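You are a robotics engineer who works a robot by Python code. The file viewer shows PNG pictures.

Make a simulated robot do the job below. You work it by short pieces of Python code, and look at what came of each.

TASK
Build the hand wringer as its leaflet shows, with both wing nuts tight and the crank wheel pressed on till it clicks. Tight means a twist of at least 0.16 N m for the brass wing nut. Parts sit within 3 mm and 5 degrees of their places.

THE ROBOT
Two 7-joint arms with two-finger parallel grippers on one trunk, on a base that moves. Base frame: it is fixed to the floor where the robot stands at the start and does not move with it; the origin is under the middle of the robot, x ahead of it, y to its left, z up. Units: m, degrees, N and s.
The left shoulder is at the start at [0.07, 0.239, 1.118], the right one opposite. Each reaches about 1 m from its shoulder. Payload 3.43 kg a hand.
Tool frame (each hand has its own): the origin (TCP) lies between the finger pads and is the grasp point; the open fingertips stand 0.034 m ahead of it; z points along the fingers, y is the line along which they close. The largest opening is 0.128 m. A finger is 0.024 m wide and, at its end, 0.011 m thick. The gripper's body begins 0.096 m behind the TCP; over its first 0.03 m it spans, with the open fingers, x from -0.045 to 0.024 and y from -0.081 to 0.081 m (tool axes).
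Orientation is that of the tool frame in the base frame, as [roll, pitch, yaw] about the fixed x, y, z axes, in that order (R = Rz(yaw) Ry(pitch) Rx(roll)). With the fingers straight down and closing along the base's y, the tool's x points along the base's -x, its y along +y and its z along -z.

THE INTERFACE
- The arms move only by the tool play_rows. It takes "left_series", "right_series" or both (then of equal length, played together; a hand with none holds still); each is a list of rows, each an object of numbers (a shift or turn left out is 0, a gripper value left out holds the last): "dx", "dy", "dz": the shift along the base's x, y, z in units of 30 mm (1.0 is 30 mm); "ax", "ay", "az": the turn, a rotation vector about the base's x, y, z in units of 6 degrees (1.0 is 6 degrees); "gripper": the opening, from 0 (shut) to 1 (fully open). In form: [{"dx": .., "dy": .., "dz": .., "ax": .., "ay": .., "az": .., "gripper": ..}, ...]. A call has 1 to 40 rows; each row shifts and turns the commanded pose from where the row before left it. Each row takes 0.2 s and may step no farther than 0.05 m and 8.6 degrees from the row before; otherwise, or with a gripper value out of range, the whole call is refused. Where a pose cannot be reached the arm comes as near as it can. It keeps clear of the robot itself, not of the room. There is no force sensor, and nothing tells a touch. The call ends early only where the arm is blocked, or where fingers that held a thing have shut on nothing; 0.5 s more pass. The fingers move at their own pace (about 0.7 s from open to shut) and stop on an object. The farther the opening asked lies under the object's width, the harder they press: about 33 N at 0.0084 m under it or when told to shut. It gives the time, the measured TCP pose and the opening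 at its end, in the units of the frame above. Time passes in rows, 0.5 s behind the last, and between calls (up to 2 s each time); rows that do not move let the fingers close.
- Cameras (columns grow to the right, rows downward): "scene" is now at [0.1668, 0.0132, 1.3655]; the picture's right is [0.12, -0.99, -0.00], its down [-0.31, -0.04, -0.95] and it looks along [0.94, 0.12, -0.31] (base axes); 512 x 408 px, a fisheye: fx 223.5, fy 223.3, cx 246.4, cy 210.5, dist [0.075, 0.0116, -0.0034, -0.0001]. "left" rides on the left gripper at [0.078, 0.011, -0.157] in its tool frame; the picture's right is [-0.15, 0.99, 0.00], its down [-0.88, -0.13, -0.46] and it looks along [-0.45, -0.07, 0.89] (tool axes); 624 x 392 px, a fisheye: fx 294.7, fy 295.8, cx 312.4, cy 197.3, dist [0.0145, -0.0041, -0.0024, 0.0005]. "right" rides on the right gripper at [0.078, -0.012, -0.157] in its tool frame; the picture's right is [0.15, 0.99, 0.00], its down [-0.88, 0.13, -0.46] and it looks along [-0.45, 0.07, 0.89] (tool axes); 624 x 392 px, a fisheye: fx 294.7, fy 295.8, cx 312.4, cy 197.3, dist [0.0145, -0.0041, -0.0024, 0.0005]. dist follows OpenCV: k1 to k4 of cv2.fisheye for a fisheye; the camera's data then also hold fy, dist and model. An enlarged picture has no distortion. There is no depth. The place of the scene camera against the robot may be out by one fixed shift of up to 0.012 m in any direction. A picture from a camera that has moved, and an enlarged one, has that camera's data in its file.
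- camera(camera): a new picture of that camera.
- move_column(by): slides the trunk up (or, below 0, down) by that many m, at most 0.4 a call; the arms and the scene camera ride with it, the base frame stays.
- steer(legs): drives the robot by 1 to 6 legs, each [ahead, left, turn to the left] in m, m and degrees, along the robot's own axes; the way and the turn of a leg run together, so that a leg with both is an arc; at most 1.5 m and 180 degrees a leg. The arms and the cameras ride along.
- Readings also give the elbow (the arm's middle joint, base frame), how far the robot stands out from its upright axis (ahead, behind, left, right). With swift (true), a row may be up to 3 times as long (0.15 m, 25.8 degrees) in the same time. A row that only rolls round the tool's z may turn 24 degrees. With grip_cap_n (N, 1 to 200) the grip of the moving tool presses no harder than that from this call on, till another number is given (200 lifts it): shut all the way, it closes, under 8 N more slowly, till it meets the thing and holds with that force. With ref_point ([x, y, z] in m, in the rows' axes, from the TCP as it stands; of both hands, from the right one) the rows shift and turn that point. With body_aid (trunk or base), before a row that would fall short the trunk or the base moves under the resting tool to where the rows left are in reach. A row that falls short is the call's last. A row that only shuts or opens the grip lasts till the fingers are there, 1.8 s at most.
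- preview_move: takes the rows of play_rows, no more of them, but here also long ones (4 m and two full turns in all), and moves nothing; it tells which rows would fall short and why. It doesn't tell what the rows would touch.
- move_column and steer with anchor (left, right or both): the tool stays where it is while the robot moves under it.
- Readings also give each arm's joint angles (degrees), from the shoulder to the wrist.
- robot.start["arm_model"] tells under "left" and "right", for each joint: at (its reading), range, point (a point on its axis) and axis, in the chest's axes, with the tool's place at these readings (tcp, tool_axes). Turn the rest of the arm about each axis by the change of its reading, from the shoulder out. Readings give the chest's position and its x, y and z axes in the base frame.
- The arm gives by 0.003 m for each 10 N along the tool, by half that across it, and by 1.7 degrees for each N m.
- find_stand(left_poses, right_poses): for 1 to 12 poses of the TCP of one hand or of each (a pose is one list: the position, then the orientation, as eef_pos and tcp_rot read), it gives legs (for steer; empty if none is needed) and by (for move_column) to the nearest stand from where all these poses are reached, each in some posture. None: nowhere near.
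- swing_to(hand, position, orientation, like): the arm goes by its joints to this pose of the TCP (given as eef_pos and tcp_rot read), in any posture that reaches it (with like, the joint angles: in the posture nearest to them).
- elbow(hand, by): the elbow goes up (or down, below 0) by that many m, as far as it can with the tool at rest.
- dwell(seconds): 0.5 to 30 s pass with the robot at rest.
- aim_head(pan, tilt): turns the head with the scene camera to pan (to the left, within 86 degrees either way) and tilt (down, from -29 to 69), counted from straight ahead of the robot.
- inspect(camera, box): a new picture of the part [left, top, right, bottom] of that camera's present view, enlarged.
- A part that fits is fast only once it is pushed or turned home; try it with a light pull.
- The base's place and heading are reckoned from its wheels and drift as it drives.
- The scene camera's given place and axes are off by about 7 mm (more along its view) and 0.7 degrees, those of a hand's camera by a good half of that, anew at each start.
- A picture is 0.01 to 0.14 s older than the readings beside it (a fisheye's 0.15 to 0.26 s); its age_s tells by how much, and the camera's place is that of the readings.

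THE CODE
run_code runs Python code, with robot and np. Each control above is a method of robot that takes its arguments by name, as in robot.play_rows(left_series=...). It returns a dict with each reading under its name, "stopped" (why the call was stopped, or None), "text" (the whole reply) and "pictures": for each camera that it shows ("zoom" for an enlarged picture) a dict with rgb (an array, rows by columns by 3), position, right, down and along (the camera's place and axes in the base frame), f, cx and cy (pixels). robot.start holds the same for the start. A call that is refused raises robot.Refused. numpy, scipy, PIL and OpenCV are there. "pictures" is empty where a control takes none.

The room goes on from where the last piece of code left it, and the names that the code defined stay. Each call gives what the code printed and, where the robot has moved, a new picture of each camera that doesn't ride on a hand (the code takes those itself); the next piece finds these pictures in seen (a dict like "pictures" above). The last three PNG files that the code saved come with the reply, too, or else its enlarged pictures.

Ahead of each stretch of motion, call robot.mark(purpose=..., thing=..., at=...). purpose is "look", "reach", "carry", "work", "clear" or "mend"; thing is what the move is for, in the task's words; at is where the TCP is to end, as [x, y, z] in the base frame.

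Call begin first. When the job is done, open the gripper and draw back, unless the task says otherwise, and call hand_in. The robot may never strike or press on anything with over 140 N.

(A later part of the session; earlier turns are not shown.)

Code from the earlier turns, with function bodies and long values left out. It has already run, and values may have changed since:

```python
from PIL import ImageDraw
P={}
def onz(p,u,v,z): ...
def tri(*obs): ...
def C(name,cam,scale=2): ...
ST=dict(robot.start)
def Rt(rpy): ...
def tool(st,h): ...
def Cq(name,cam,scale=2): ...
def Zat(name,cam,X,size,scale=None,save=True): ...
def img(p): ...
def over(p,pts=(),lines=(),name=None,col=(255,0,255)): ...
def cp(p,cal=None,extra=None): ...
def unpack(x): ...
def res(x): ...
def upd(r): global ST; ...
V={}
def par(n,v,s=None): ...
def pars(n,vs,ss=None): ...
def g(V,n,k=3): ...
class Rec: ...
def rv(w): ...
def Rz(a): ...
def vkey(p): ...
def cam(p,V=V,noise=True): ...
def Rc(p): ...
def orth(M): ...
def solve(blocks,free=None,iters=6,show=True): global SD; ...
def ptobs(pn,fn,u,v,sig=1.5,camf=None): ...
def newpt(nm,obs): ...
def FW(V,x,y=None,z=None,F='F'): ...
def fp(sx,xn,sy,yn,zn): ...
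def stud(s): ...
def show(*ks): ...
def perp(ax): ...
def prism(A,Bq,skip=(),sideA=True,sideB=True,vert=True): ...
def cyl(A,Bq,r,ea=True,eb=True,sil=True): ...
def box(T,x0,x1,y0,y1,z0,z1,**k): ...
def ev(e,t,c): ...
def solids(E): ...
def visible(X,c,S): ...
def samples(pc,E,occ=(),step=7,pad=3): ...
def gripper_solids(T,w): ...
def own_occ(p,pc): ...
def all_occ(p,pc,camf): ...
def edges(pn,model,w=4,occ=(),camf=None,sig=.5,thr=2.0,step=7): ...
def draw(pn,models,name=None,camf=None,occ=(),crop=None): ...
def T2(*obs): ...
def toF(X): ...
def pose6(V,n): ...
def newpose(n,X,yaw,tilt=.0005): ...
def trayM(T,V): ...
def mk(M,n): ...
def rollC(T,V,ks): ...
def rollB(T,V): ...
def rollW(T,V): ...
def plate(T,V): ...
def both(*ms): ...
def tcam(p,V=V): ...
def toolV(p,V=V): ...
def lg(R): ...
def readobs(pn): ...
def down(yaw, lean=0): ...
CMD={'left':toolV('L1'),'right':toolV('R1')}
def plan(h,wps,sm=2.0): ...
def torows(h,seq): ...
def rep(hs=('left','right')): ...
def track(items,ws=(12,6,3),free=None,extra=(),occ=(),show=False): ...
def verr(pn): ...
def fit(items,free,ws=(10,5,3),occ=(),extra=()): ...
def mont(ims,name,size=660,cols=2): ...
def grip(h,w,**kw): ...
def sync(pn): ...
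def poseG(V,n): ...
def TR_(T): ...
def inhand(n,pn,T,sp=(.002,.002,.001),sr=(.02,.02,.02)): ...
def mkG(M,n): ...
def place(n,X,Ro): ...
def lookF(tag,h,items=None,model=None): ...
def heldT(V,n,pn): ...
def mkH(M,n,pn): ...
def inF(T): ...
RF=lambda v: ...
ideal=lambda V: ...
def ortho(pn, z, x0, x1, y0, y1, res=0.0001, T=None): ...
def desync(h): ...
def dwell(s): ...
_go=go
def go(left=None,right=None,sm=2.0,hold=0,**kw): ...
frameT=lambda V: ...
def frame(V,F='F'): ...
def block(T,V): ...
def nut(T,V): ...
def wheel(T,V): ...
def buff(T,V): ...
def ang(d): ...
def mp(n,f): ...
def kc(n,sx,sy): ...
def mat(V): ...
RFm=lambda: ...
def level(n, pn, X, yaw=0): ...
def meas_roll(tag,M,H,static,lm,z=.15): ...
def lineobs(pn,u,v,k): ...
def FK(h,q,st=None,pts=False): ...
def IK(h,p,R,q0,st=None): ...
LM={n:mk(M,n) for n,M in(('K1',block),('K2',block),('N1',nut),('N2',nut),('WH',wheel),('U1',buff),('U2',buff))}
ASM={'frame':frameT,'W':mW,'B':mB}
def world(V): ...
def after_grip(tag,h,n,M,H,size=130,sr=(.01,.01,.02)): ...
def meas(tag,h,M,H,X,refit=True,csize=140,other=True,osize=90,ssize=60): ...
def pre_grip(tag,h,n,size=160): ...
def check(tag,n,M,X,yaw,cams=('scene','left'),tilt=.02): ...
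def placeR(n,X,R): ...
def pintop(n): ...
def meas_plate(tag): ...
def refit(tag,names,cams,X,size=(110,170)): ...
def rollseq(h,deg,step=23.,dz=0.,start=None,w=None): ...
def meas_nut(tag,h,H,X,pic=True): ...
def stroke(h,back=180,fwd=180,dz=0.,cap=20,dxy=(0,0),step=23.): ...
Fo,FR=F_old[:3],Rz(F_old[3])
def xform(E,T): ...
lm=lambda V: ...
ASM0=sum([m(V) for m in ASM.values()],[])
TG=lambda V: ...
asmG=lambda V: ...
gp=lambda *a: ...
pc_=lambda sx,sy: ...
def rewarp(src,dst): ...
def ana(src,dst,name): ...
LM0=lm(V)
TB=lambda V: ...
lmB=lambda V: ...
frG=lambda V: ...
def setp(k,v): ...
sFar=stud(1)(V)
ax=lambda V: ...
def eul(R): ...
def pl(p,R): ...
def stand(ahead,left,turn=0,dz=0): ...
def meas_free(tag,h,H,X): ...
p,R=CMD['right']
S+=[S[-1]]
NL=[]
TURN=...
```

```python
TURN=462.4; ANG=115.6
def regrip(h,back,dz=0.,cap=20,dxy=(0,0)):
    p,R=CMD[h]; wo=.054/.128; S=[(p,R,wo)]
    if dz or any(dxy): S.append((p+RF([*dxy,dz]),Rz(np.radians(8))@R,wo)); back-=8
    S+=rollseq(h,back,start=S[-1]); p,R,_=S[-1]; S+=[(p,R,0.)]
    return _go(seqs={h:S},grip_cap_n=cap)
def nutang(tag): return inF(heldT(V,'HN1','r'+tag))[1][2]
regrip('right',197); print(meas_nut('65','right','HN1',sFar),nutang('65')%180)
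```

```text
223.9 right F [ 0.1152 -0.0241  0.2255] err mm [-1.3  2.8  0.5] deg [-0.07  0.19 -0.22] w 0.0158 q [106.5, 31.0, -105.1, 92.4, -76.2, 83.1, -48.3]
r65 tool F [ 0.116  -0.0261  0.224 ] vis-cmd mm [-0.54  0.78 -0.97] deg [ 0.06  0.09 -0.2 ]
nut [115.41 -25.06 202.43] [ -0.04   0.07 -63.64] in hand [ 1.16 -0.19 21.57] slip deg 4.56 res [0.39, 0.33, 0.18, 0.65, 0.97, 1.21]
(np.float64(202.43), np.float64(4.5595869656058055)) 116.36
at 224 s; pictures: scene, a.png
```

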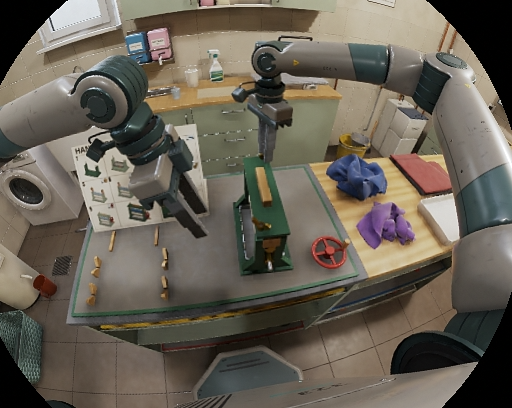

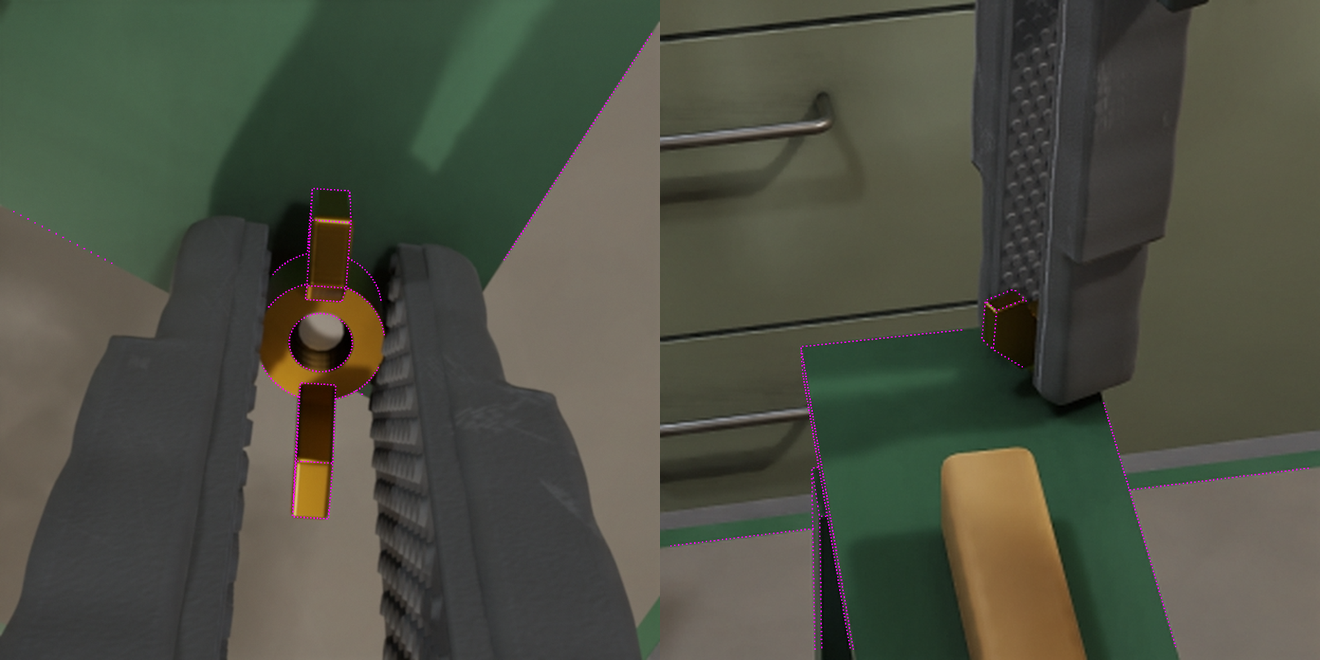

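```python
def turn_regrip(h,fwd,back,dz=0.,cap=20,dxy=(0,0)):
    S=rollseq(h,-fwd); p,R,_=S[-1]; wo=.054/.128; S+=[(p,R,0.),(p,R,wo)]
    if dz or any(dxy): S.append((p+RF([*dxy,dz]),Rz(np.radians(8))@R,wo)); back-=8
    S+=rollseq(h,back,start=S[-1]); p,R,_=S[-1]; S+=[(p,R,0.)]
    return _go(seqs={h:S},grip_cap_n=cap)
sl=4.5; A0=37.9
for k,(fw,dz) in enumerate([(200,0),(180,0),(180,-.001)]):
    turn_regrip('right',fw,180+(sl if abs(sl)>4 else 0),dz=dz); exp=TURN+fw
    z,sl=meas_nut(f'66{k}','right','HN1',sFar); a=nutang(f'66{k}')
    TURN=exp+((A0-a-exp+90)%180-90); NL.append((TURN,z,sl)); print('>>> TURN',TURN,exp,z,sl,'expected',203.8-TURN/360*1.25)
    if abs(sl)>14 or abs(ST['right_gripper_width']-.016)>.001 or abs(z-(203.8-TURN/360*1.25))>.9: break
```

```text
230.2 right F [ 0.1152 -0.0236  0.2253] err mm [-1.4  3.3  0.3] deg [-0.19 -0.12 -0.22] w 0.0158 q [107.3, 30.6, -106.4, 92.5, -75.7, 82.3, -32.8]
r660 tool F [ 0.1157 -0.0256  0.2241] vis-cmd mm [-0.87  1.23 -0.86] deg [-0.1   0.03 -0.15]
nut [115.46 -24.95 201.98] [ -0.04  -0.15 -82.11] in hand [ 0.75 -0.17 22.14] slip deg 1.54 res [0.46, 0.37, 0.21, 0.76, 0.78, 1.51]
>>> TURN 660.01 662.4 201.98 1.542187084860754 expected 201.50829861111112
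235.9 right F [ 0.1154 -0.0244  0.2253] err mm [-1.2  2.4  0.3] deg [-0.23  0.28 -0.32] w 0.0159 q [106.8, 30.8, -105.8, 92.2, -75.8, 82.9, -32.9]
r661 tool F [ 0.1158 -0.0265  0.2242] vis-cmd mm [-0.77  0.38 -0.76] deg [-0.12  0.2  -0.22]
nut [115.48 -25.01 201.31] [ -0.23  -0.18 -80.34] in hand [ 1.55 -0.08 22.9 ] slip deg 3.38 res [0.45, 0.36, 0.24, 0.6, 0.67, 1.57]
>>> TURN 838.24 840.01 201.31 3.384068112488365 expected 200.88944444444445
242.3 right F [ 0.1164 -0.0248  0.2237] err mm [-0.2  2.1 -0.3] deg [-0.22  0.18 -0.22] w 0.016 q [106.8, 30.8, -105.9, 92.4, -76.0, 82.6, -32.8]
r662 tool F [ 0.1158 -0.0259  0.2228] vis-cmd mm [-0.81  0.92 -1.15] deg [-0.1   0.   -0.18]
nut [115.6  -25.16 200.12] [ -0.04  -0.32 -79.1 ] in hand [ 0.84 -0.09 22.7 ] slip deg 4.58 res [0.51, 0.35, 0.15, 0.62, 0.85, 1.37]
>>> TURN 1017.0 1018.24 200.12 4.582815717524503 expected 200.26875
at 242 s; pictures: scene, a.png
```

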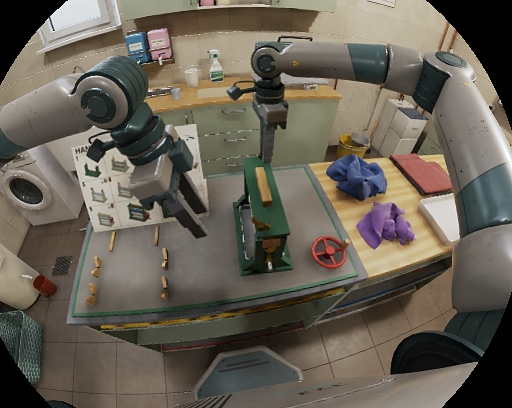

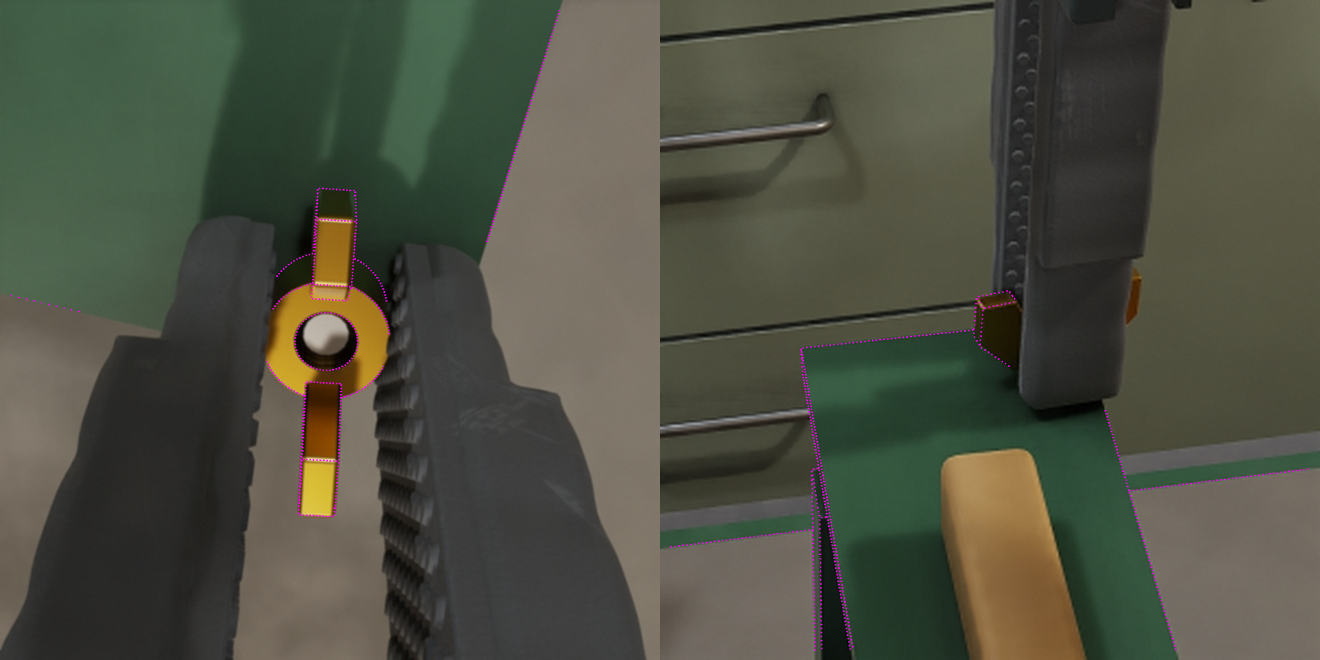

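```python
for k,(fw,bk) in enumerate([(180,186),(150,188)]):
    turn_regrip('right',fw,bk); exp=TURN+fw
    z,sl=meas_nut(f'67{k}','right','HN1',sFar); a=nutang(f'67{k}')
    TURN=exp+((A0-a-exp+90)%180-90); NL.append((TURN,z,sl)); print('>>> TURN',TURN,exp,z,sl,'expected',203.8-TURN/360*1.25)
    if abs(sl)>14 or abs(TURN-exp)>6 or abs(ST['right_gripper_width']-.016)>.001 or abs(z-(203.8-TURN/360*1.25))>.9: break
```

```text
248.7 right F [ 0.1164 -0.0248  0.2237] err mm [-0.2  2.1 -0.3] deg [-0.2  -0.04 -0.22] w 0.0162 q [106.4, 30.9, -105.2, 92.6, -76.6, 83.0, -38.5]
r670 tool F [ 0.1159 -0.0259  0.223 ] vis-cmd mm [-0.71  0.98 -1.  ] deg [-0.11  0.18 -0.2 ]
nut [115.44 -25.02 199.98] [ -0.17  -0.2  -75.63] in hand [ 0.98 -0.16 23.  ] slip deg 2.06 res [0.42, 0.35, 0.14, 0.64, 1.02, 1.05]
>>> TURN 1193.53 1197.0 199.98 2.0639415598439026 expected 199.65579861111112
254.4 right F [ 0.1155 -0.0256  0.2229] err mm [-1.1  1.3 -1.1] deg [-0.01  0.14 -0.22] w 0.0163 q [104.7, 31.4, -102.4, 92.4, -77.8, 84.8, -76.4]
r671 tool F [ 0.117  -0.0263  0.2226] vis-cmd mm [ 0.4   0.54 -1.34] deg [ 0.08  0.11 -0.36]
nut [115.33 -25.07 199.41] [ -0.05   0.11 -44.87] in hand [ 2.03 -0.1  23.23] slip deg -5.0 res [0.36, 0.34, 0.12, 0.68, 0.69, 1.39]
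>>> TURN 1342.77 1343.53 199.41 -5.002683357809818 expected 199.13760416666668
at 254 s; pictures: scene, a.png
```

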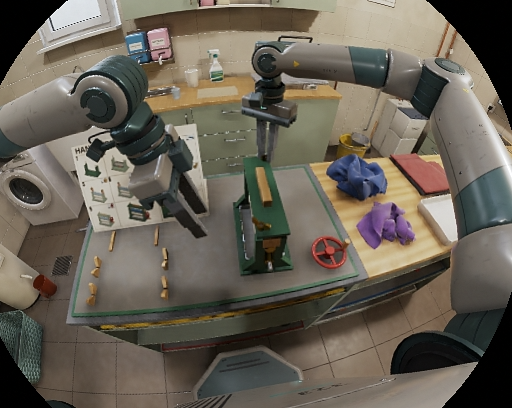

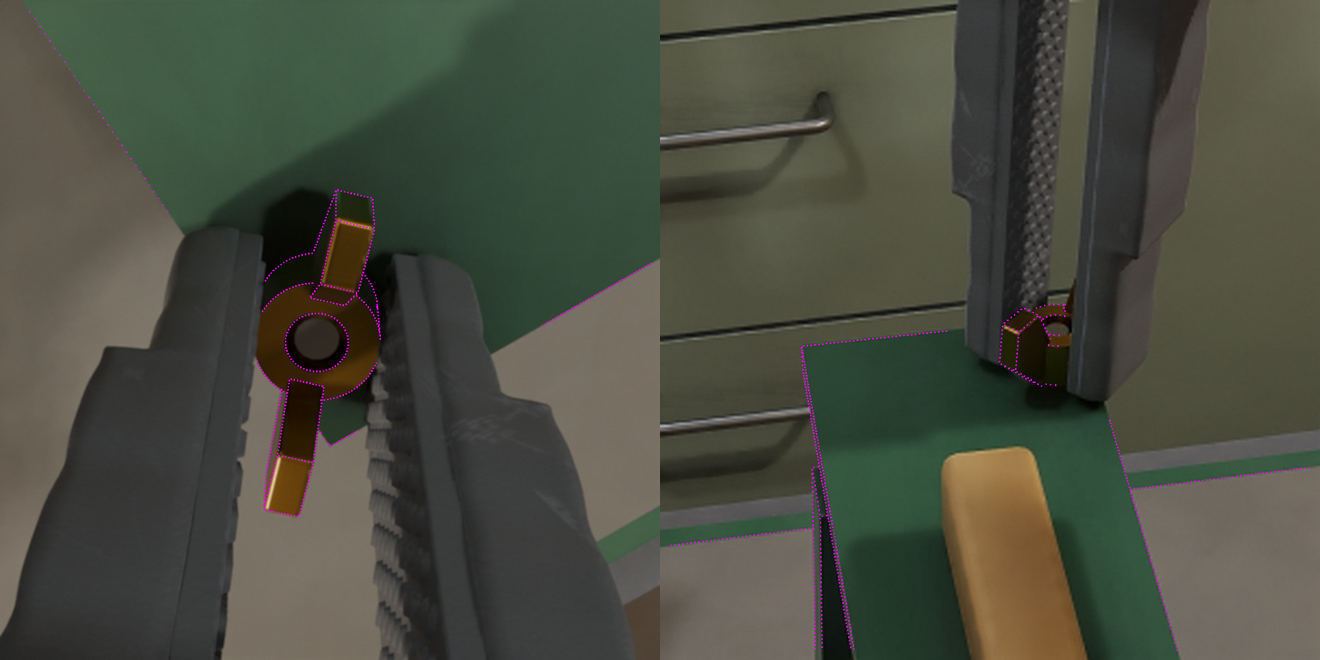

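```python
def turn_about(h,H,steps,hold=1):
    p,R=CMD[h]; o=g(V,H).copy(); o[2]=0; c=p+R@o; S=[]; a=0
    for s in steps:
        a+=s; Q=Rz(-np.radians(a))@R; S.append((c-Q@o,Q,0.))
    return S+[S[-1]]*hold
def nutstep(tag,steps):
    global TURN
    _go(seqs={'right':turn_about('right','HN1',steps)},grip_cap_n=20); exp=TURN+sum(steps)
    z,sl=meas_nut(tag,'right','HN1',sFar); a=nutang(tag); TURN=exp+((A0-a-exp+90)%180-90); print('>>> TURN',TURN,exp,z,sl); return sl
sl=nutstep('680',[8]*5)
if sl<0: sl=nutstep('681',[8]*5)
```

```text
255.9 right F [ 0.1148 -0.0258  0.2229] err mm [-0.6  1.9 -1.1] deg [ 0.   -0.   -0.42] w 0.0158 q [106.5, 31.1, -105.2, 92.7, -76.5, 82.9, -36.4]
r680 tool F [ 0.1158 -0.027   0.2227] vis-cmd mm [ 0.4   0.59 -1.31] deg [ 0.   -0.02  0.2 ]
nut [115.37 -25.06 199.5 ] [  0.01  -0.2  -84.3 ] in hand [ 2.04 -0.08 23.16] slip deg -5.0 res [0.43, 0.37, 0.15, 0.7, 0.73, 1.21]
>>> TURN 1382.2 1382.77 199.5 -4.997885144116541
257.5 right F [ 0.1144 -0.0259  0.2232] err mm [ 0.4  1.5 -0.8] deg [-0.01 -0.22 -0.12] w 0.0162 q [108.6, 30.7, -108.3, 93.3, -74.9, 80.6, 3.3]
r681 tool F [ 0.1146 -0.0272  0.2226] vis-cmd mm [ 0.53  0.29 -1.41] deg [ 0.01 -0.17  0.23]
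nut [115.58 -25.29 199.09] [   0.16   -0.14 -122.57] in hand [ 2.1  -0.09 23.47] slip deg -3.31 res [0.36, 0.35, 2.94, 0.67, 0.72, 0.76]
>>> TURN 1420.47 1422.2 199.09 -3.308516204222307
at 257 s; pictures: scene, a.png
```

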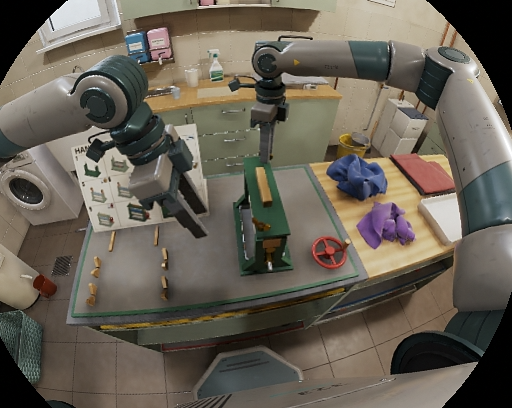

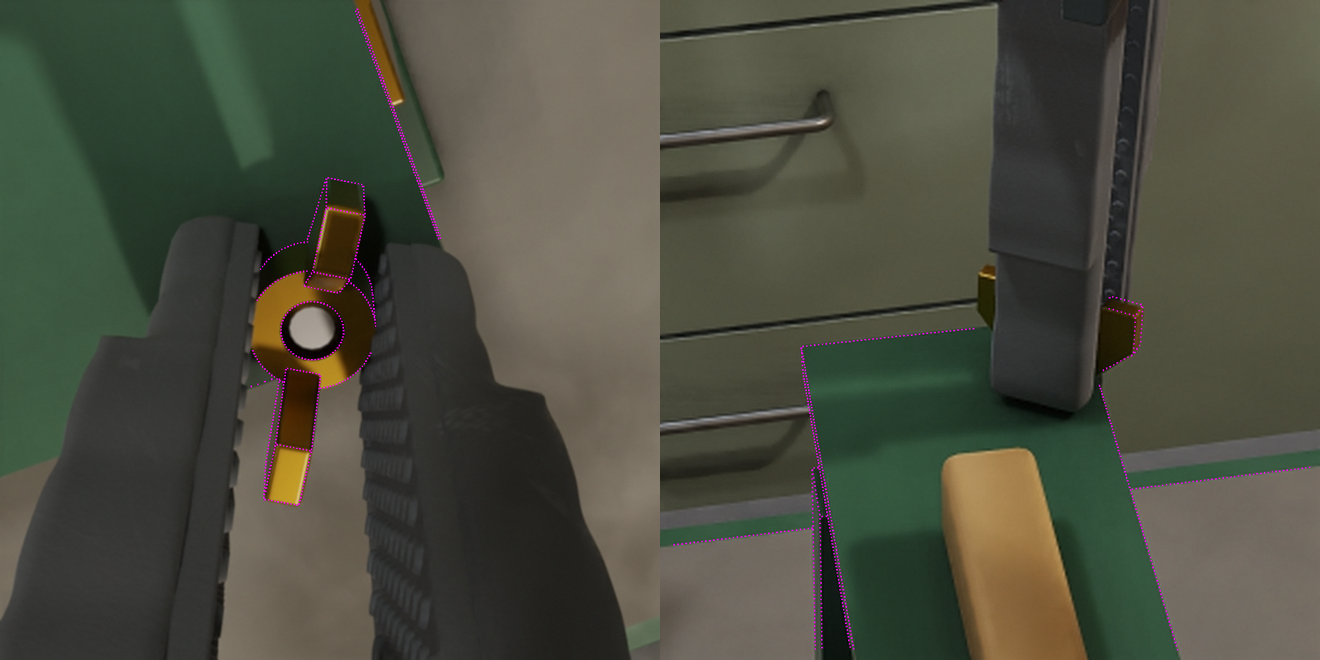

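```python
sl=nutstep('682',[7,6,5,4,3])
```

```text
259.0 right F [ 0.1135 -0.0256  0.2229] err mm [ 0.2  1.2 -1.1] deg [-0.16 -0.12 -0.32] w 0.0152 q [110.4, 30.0, -111.2, 93.1, -73.1, 79.0, 27.7]
r682 tool F [ 0.1134 -0.0268  0.2229] vis-cmd mm [ 0.11  0.13 -1.11] deg [-0.14  0.03 -0.19]
nut [115.67 -25.17 198.81] [   0.06   -0.08 -124.36] in hand [ 2.77 -0.05 24.05] slip deg 20.33 res [0.69, 0.35, 0.3, 0.7, 0.71, 0.76]
>>> TURN 1422.26 1445.47 198.81 20.32704447269375
at 259 s; pictures: scene, a.png
```

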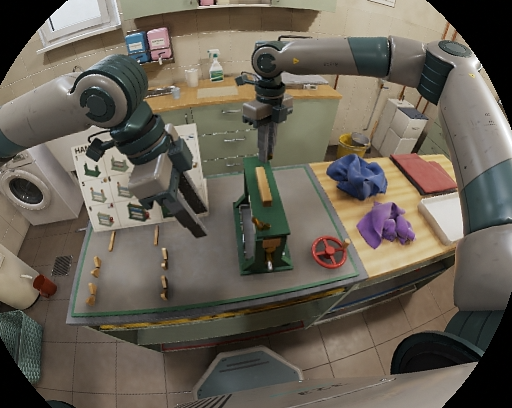

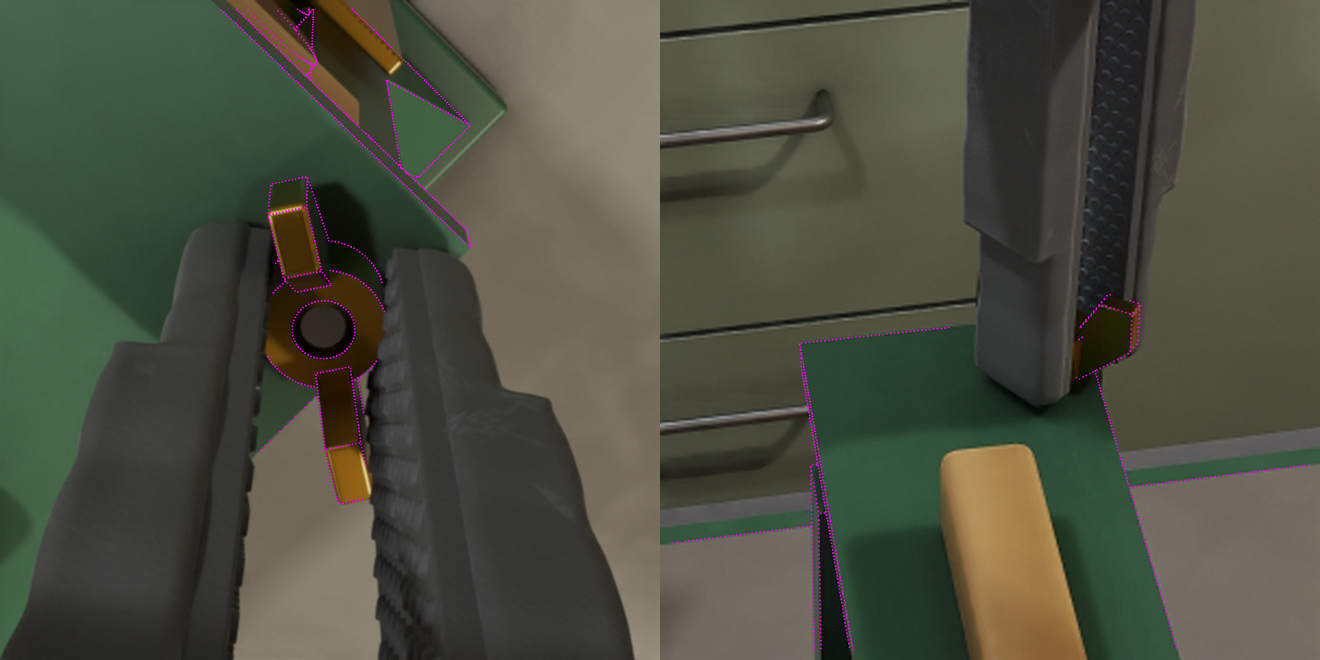

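```python
p,R=CMD['right']; t,_=toolV('r682'); d=(sFar+RF([.0004,0,0])-t); d[2]=0
S=[(p,R,.026/.128)]+[(p+d*k/4,Rz(np.radians(8.3*k))@R,.026/.128) for k in range(1,5)]; S+=[(*S[-1][:2],0.)]
_go(seqs={'right':S},grip_cap_n=200)
print(meas_nut('69','right','HN1',sFar),nutang('69')%180)
```

```text
261.2 right F [ 0.1158 -0.0232  0.2243] err mm [0.4 1.9 0.3] deg [-0.19  0.07 -0.32] w 0.0154 q [108.5, 30.2, -108.4, 92.4, -74.5, 80.9, -5.1]
r69 tool F [ 0.1157 -0.0247  0.2236] vis-cmd mm [ 0.4   0.46 -0.33] deg [-0.08  0.05 -0.27]
nut [116.55 -23.61 198.29] [   0.01   -0.18 -124.5 ] in hand [ 1.31  0.37 25.36] slip deg -12.92 res [0.49, 0.35, 0.84, 0.66, 1.85, 1.33]
(np.float64(198.29), np.float64(-12.923178780982699)) 55.5
at 261 s; pictures: scene, a.png
```

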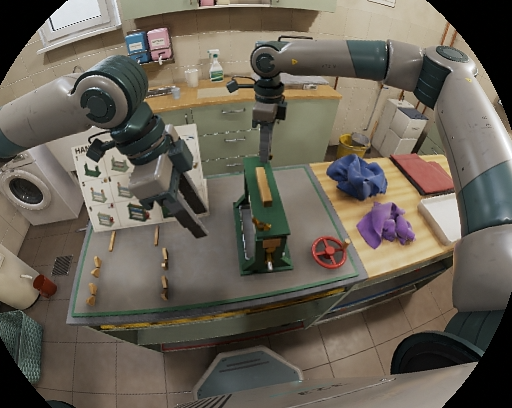

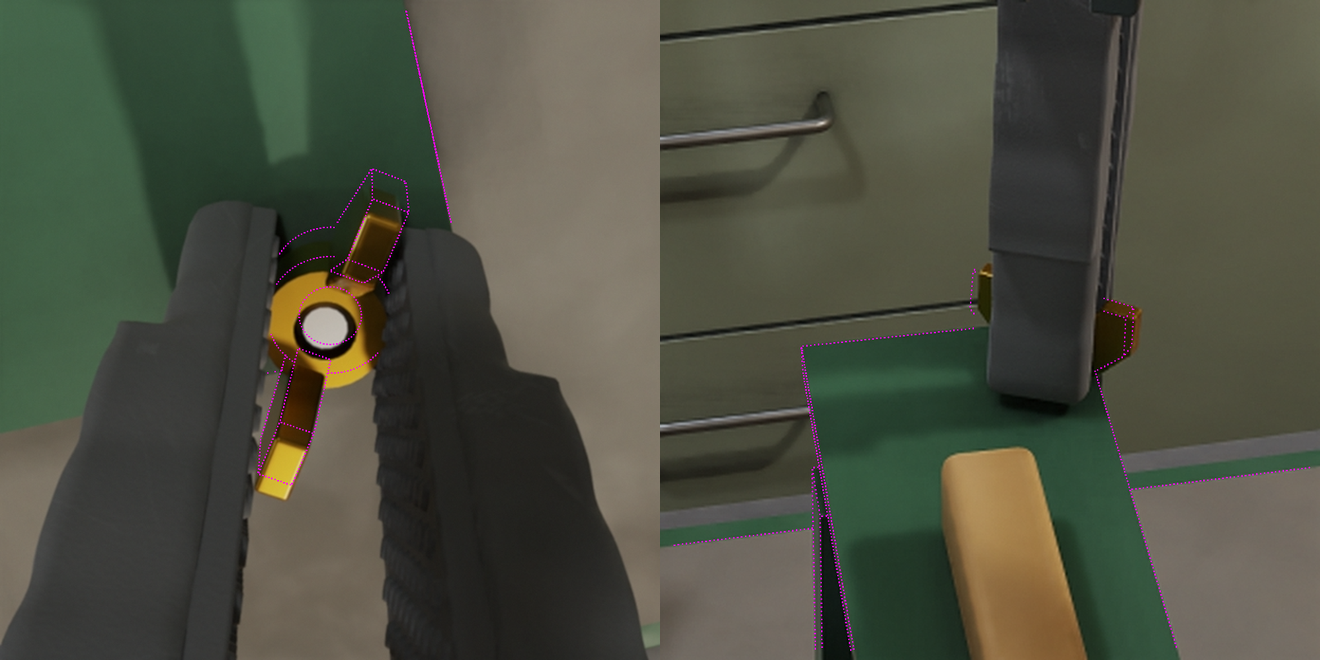

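```python
pars('HN1',[-.0002,0,.0247,0,0,-.22],[.002,.0005,.001,.001,.005,.3])
print(meas_nut('69','right','HN1',sFar),nutang('69')%180)
S=rollseq('right',-12,step=4)
_go(seqs={'right':S},grip_cap_n=200)
print(meas_nut('70','right','HN1',sFar),nutang('70')%180)
```

```text
r69 tool F [ 0.1157 -0.0246  0.2236] vis-cmd mm [ 0.4   0.47 -0.32] deg [-0.08  0.05 -0.27]
nut [115.43 -25.21 199.27] [  -0.03    0.34 -124.05] in hand [-0.6  -0.09 24.38] slip deg -12.48 res [0.48, 0.36, 0.89, 0.68, 0.64, 1.17]
(np.float64(199.27), np.float64(-12.480059027351064)) 55.95
262.3 right F [ 0.1159 -0.0233  0.2242] err mm [0.6 1.8 0.2] deg [-0.14 -0.03  0.48] w 0.0155 q [108.9, 30.1, -109.0, 92.4, -74.2, 80.4, 6.0]
r70 tool F [ 0.1159 -0.025   0.2238] vis-cmd mm [ 0.56  0.16 -0.19] deg [-0.08  0.08  0.92]
nut [115.51 -25.42 199.41] [  -0.03    0.23 -134.73] in hand [-0.56 -0.08 24.37] slip deg -12.36 res [0.53, 0.33, 0.35, 0.75, 0.64, 1.24]
(np.float64(199.41), np.float64(-12.355191134473891)) 45.27000000000001
at 262 s; pictures: scene, a.png
```

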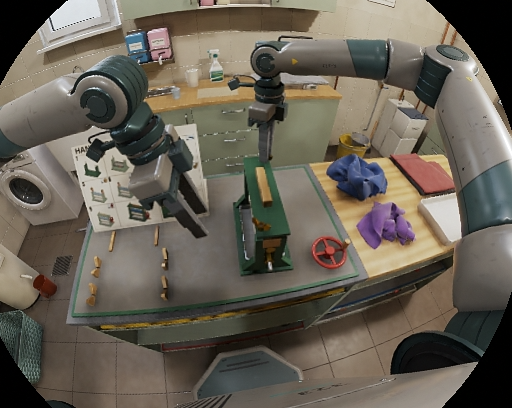

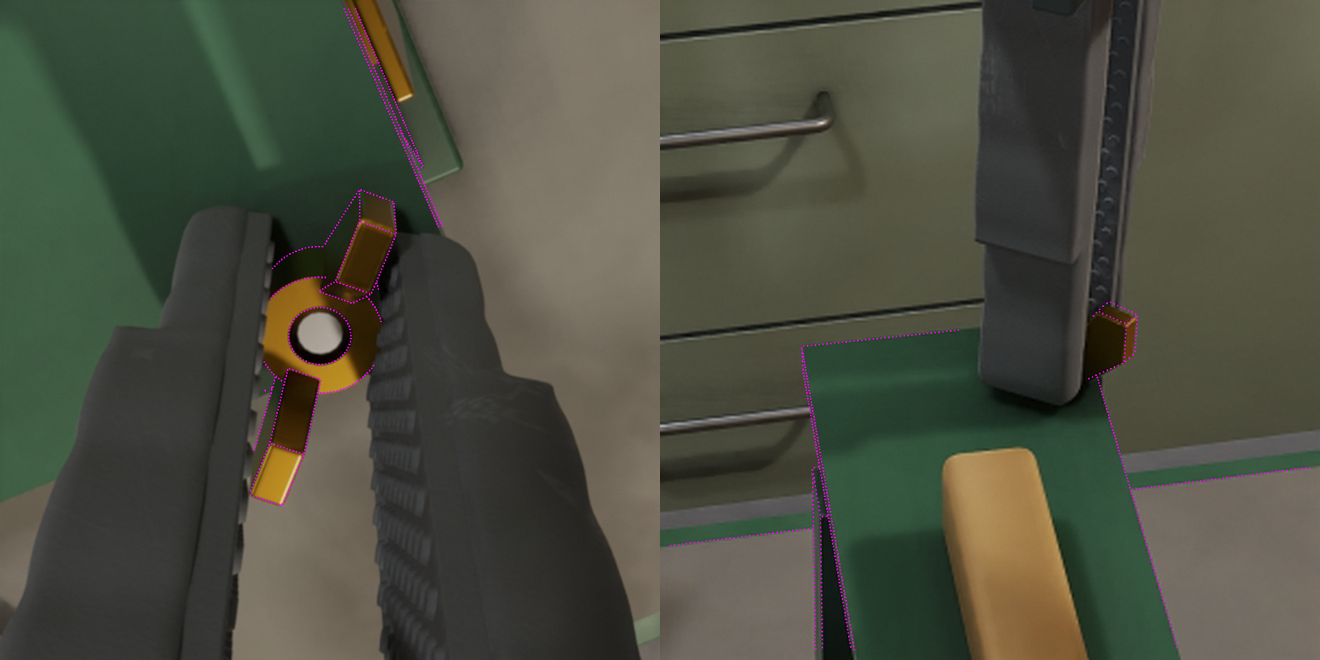

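```python
S=rollseq('right',-10,step=3.4)
_go(seqs={'right':S},grip_cap_n=200)
print(meas_nut('71','right','HN1',sFar),nutang('71')%180)
```

```text
263.4 right F [ 0.116  -0.0235  0.2242] err mm [0.7 1.7 0.2] deg [-0.35 -0.08 -0.02] w 0.016 q [109.4, 29.9, -109.7, 92.5, -73.9, 80.0, 16.4]
r71 tool F [ 0.116  -0.0252  0.2237] vis-cmd mm [ 0.67 -0.07 -0.26] deg [-0.23  0.    0.65]
nut [115.64 -25.54 199.43] [   0.13    0.37 -135.01] in hand [-0.44 -0.1  24.28] slip deg -2.36 res [0.89, 0.35, 0.8, 0.77, 0.62, 1.41]
(np.float64(199.43), np.float64(-2.3556593469129905)) 44.99000000000001
at 263 s; pictures: scene, a.png
```

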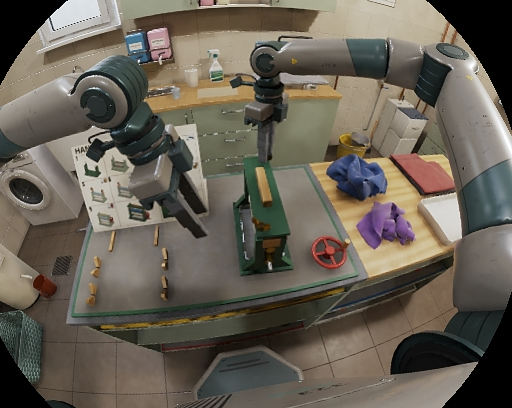

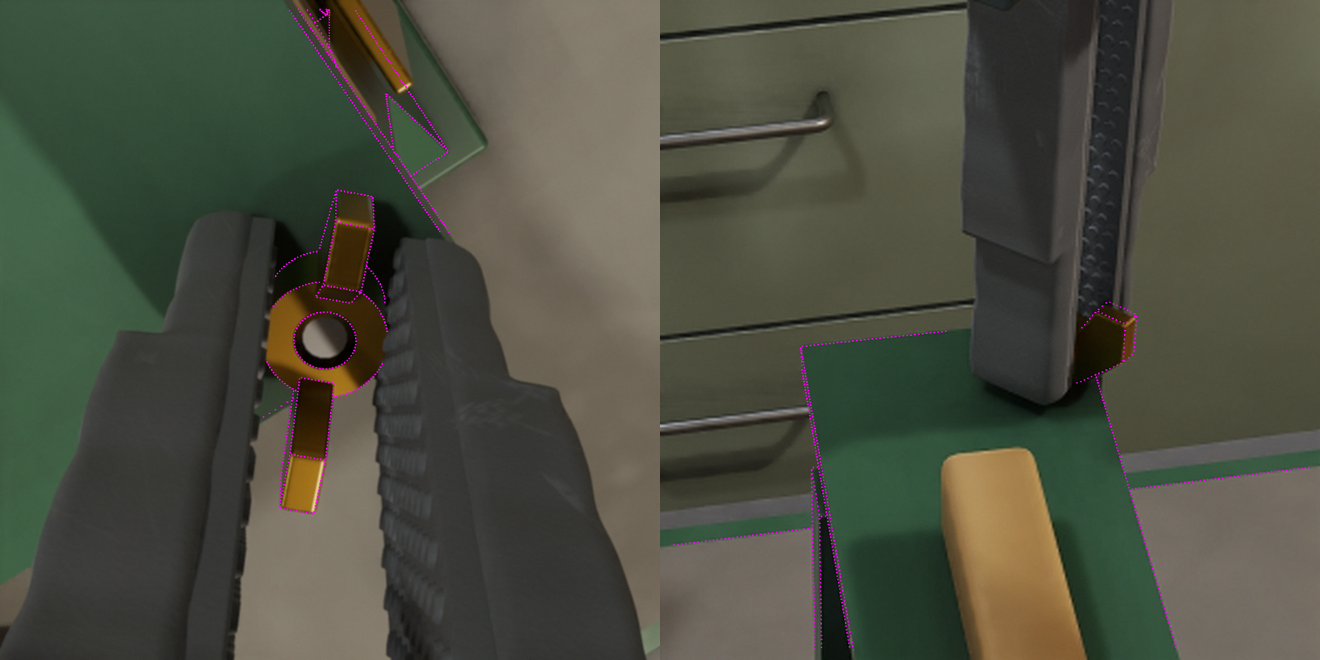

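```python
S=rollseq('right',-28,step=7)
_go(seqs={'right':S},grip_cap_n=200)
print(meas_nut('72','right','HN1',sFar),nutang('72')%180)
```

```text
264.7 right F [ 0.1164 -0.0244  0.2243] err mm [1.1 0.7 0.3] deg [-0.54  0.03  0.48] w 0.0147 q [111.0, 29.3, -112.4, 92.4, -72.4, 78.3, 43.4]
r72 tool F [ 0.1157 -0.0248  0.2239] vis-cmd mm [ 0.32  0.27 -0.06] deg [-0.49  0.21  0.54]
nut [115.55 -25.21 198.71] [   0.26   -0.2  -137.86] in hand [-0.07  0.13 25.2 ] slip deg 22.9 res [0.6, 0.35, 0.56, 0.73, 0.84, 0.73]
(np.float64(198.71), np.float64(22.903350299670176)) 42.139999999999986
at 265 s; pictures: scene, a.png
```

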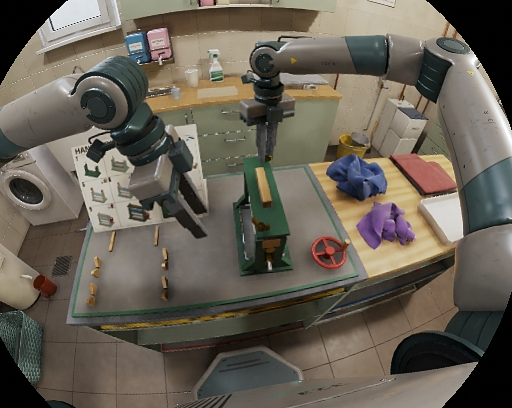

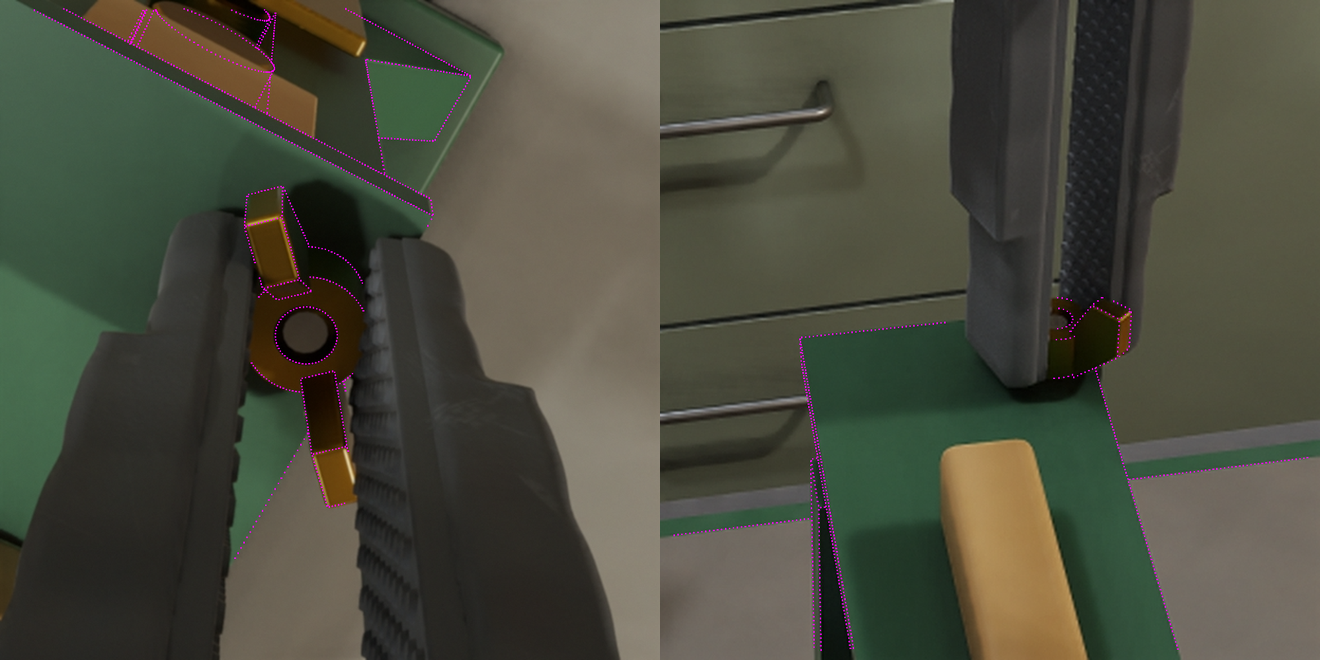

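```python
S=rollseq('right',-5,step=2.5)
_go(seqs={'right':S},grip_cap_n=200)
print(meas_nut('73','right','HN1',sFar),nutang('73')%180)
def framemove(pics,ex=()):
    global ASM0,LM0,Fo,FR
    Fo=g(V,'F').copy(); FR=RFm(); ASM0=sum([m(V) for m in ASM.values()],[]); LM0=sum([m(V) for m in LM.values()],[])
    pars('G',list(Fo)+[V['F3'],0,0],[.02,.02,.0001,.3,.0001,.0001]); pars('BD',[0,0,0],[.02,.02,.05])
    wm=lambda V:asmG(V)+lmB(V)
    track([(n,wm) for n in pics],ws=(8,4,2.5),free=lambda k:k in('G0','G1','G3','BD0','BD1','BD2'),extra=ex)
    print('frame moved',inF(pose6(V,'G')),'board',(g(V,'BD')*[1000,1000,57.3]).round(2)); return wm
wm=framemove(['s73w','r73w'],[readobs('r73')])
```

```text
265.6 right F [ 0.1163 -0.0245  0.2243] err mm [0.9 0.7 0.3] deg [-0.19 -0.05  0.48] w 0.0148 q [111.2, 29.4, -112.8, 92.6, -72.2, 77.9, 48.4]
r73 tool F [ 0.1155 -0.0248  0.2237] vis-cmd mm [ 0.18  0.27 -0.23] deg [-0.38  0.12  0.75]
nut [115.5  -25.16 198.69] [   0.24   -0.14 -142.36] in hand [-0.01  0.15 25.05] slip deg 23.18 res [0.67, 0.34, 0.7, 0.75, 0.96, 0.7]
(np.float64(198.69), np.float64(23.18348023558556)) 37.639999999999986
[('s73w', 600, 0.32), ('r73w', 204, 0.36)]
frame moved (array([0.48, 0.5 , 0.  ]), array([ 0.  ,  0.  , -0.24])) board [ 0.07  0.74 -0.22]
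at 266 s; pictures: scene, a.png
```

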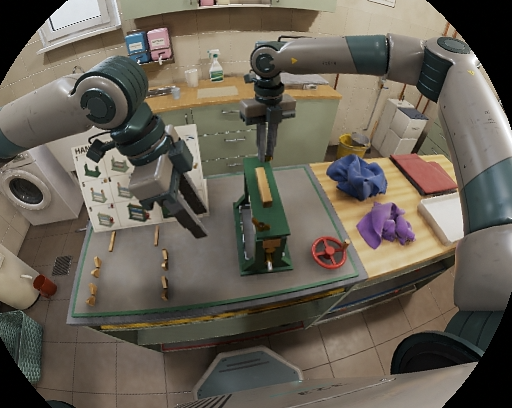

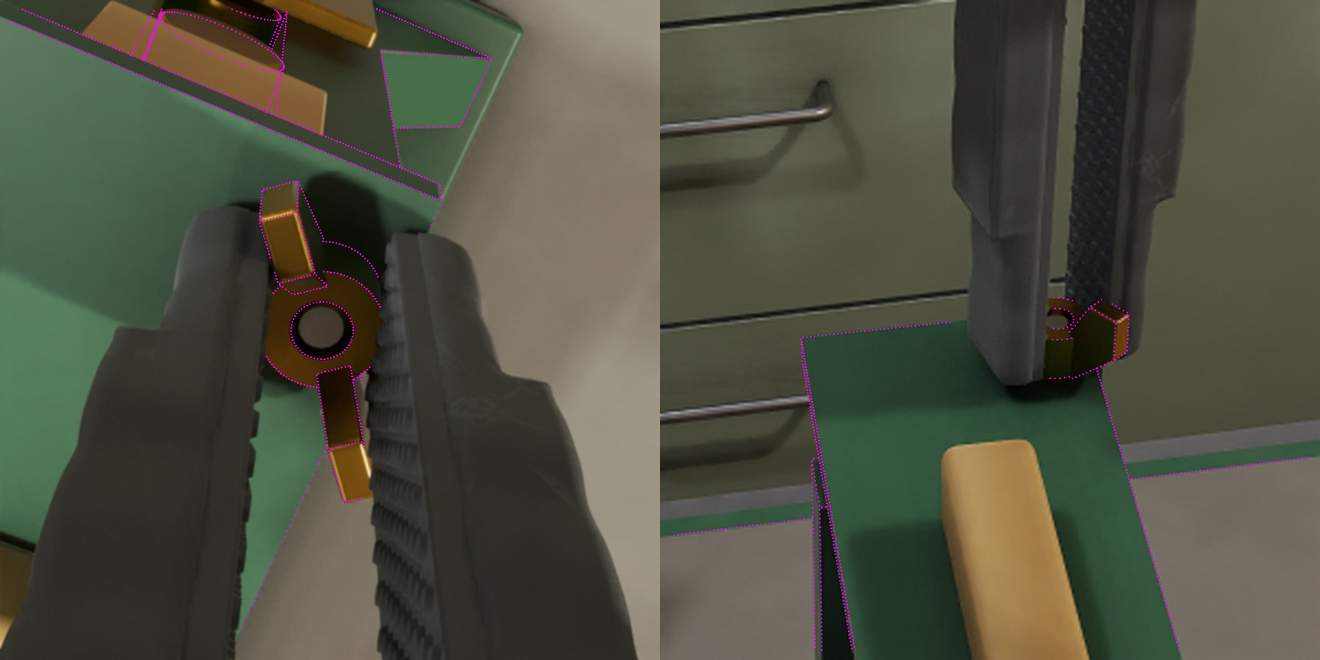

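```python
C('r74f','right'); C('l74f','left')
print('shelf corner',toF(onz(cam('l56f'),1016,143,0)),toF(onz(cam('l56f'),1240,212,0)),toF(onz(cam('l56f'),1022,10,0)))
print('base corners',[toF(onz(cam('l56f'),u,v,.2)).round(2) for u,v in((800,100),(900,112),(765,378),(880,380))])
print('robot F',toF([.2941,-.1736,0]),'origin F',toF([0,0,0]))
ortho('r74f',-.905,-1.9,-.1,-1.1,1.3,res=.002).save('a.png')
```

```text
shelf corner [-1.0568 -0.2541 -0.9049] [-2.1711 -0.4013 -0.9049] [-1.007  -0.5942 -0.9049]
base corners [array([-0.42, -0.18, -0.7 ]), array([-0.62, -0.21, -0.7 ]), array([-0.46,  0.38, -0.7 ]), array([-0.73,  0.35, -0.7 ])]
robot F [-0.5451  0.0859 -0.9049] origin F [-0.7905  0.3235 -0.9049]
at 266 s; pictures: r74f.png, l74f.png, a.png
```

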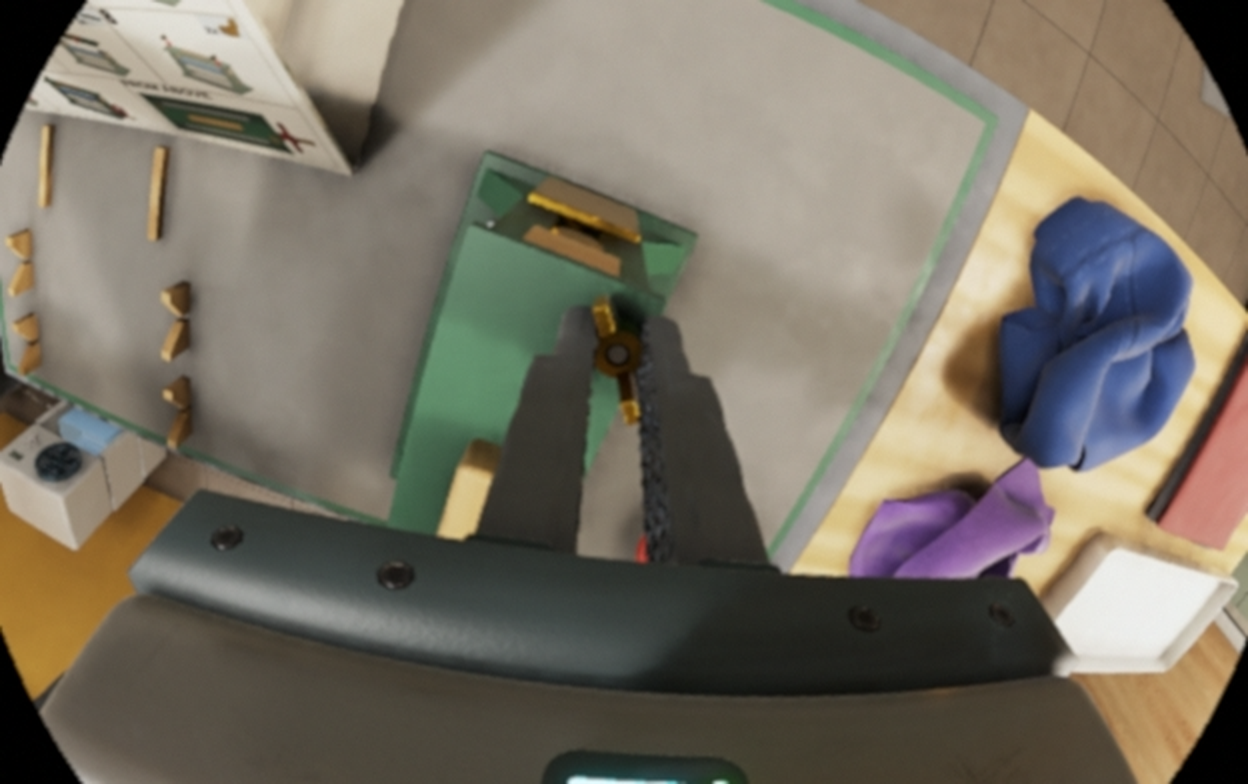

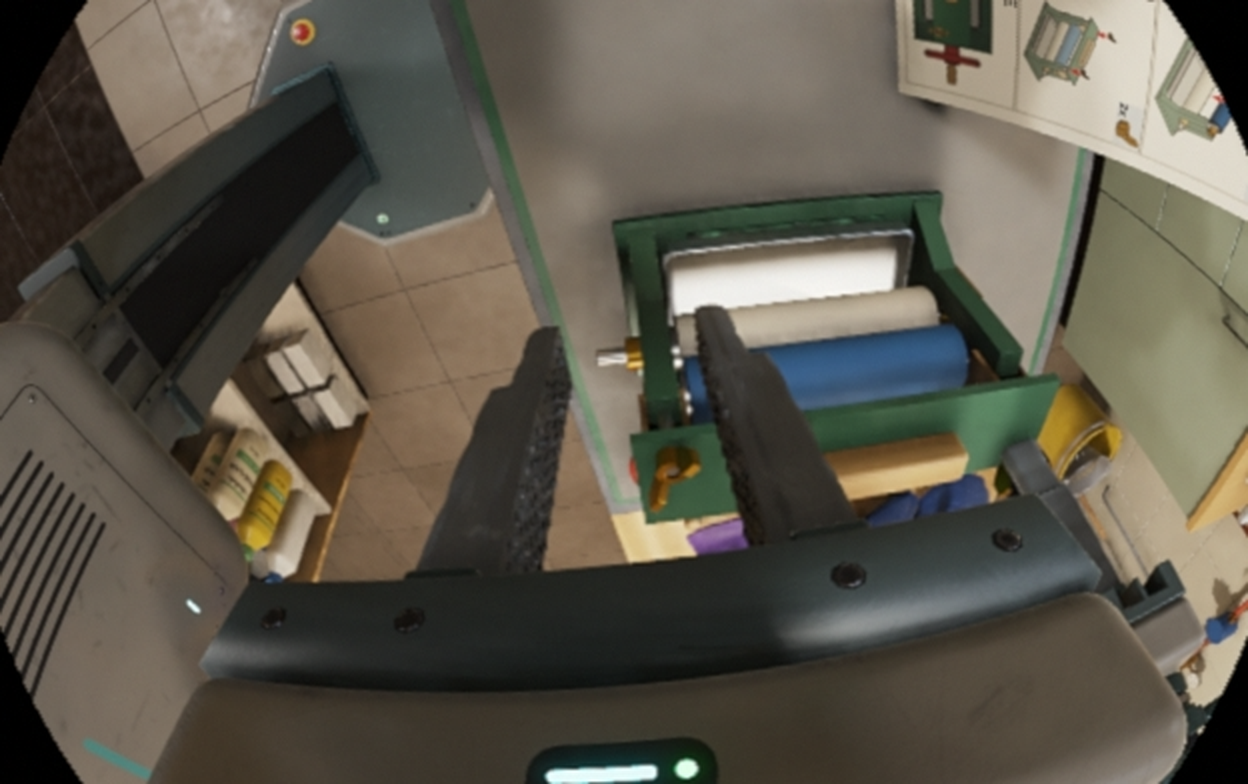

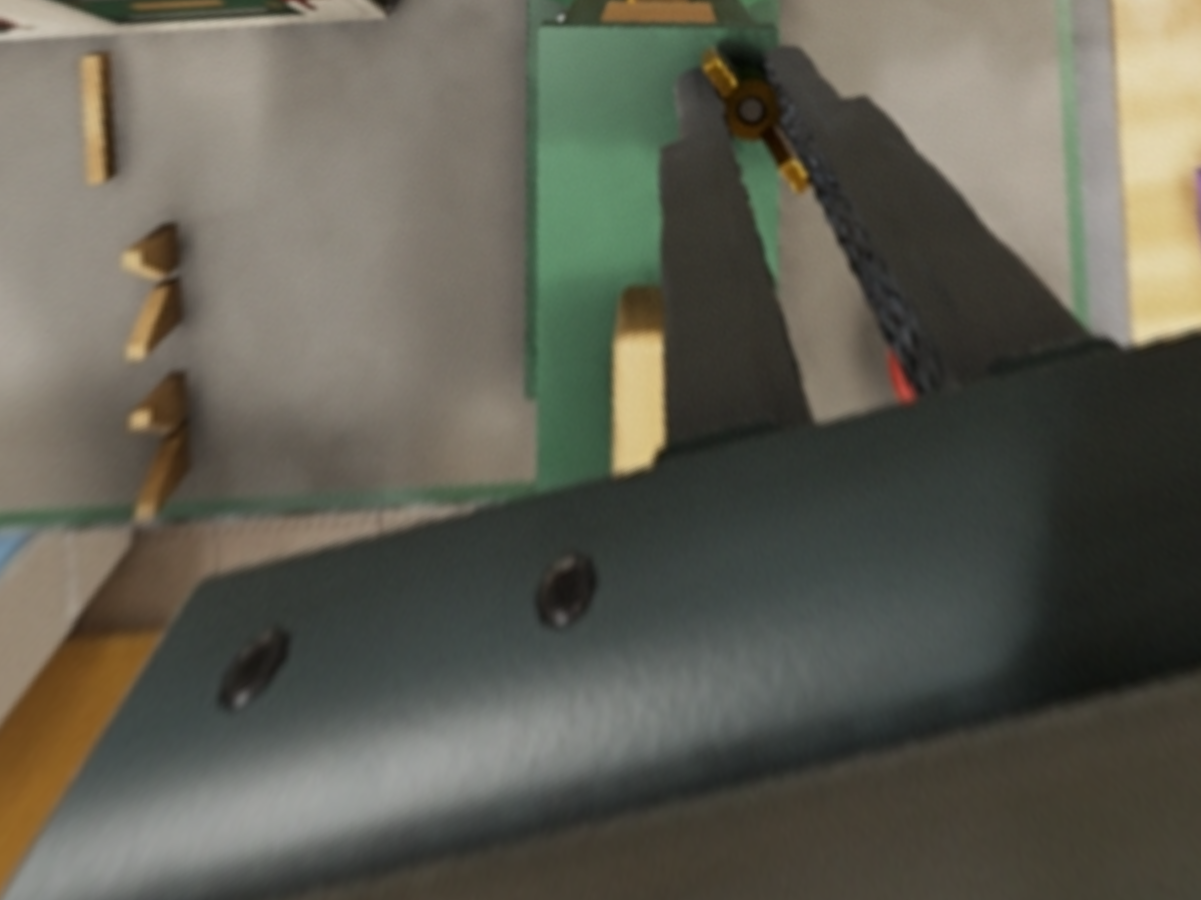

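```python
ims=[]
for n in('l74f','l56f'):
    im=ortho(n,-.905,-2.0,0,-1.0,1.0,res=.003); d=ImageDraw.Draw(im)
    for x in np.arange(-2,0,.25): d.line([0,(0-x)/.003,667,(0-x)/.003],fill=(0,255,255)); d.text((2,(0-x)/.003),f'{x:.2f}',fill=(255,255,0))
    for y in np.arange(-1,1,.25): d.line([(1-y)/.003,0,(1-y)/.003,667],fill=(0,255,255)); d.text(((1-y)/.003,2),f'{y:.2f}',fill=(255,255,0))
    ims.append(im)
mont(ims,'a.png')
Zat('l74b','left',FW(V,-.125,0,.065),90,save=False); draw('l74b',[],'b.png') if False else img(P['l74b']).save('b.png')
img(P['l56q']).save('c.png')
```

```text
at 266 s; pictures: a.png, b.png, c.png
```

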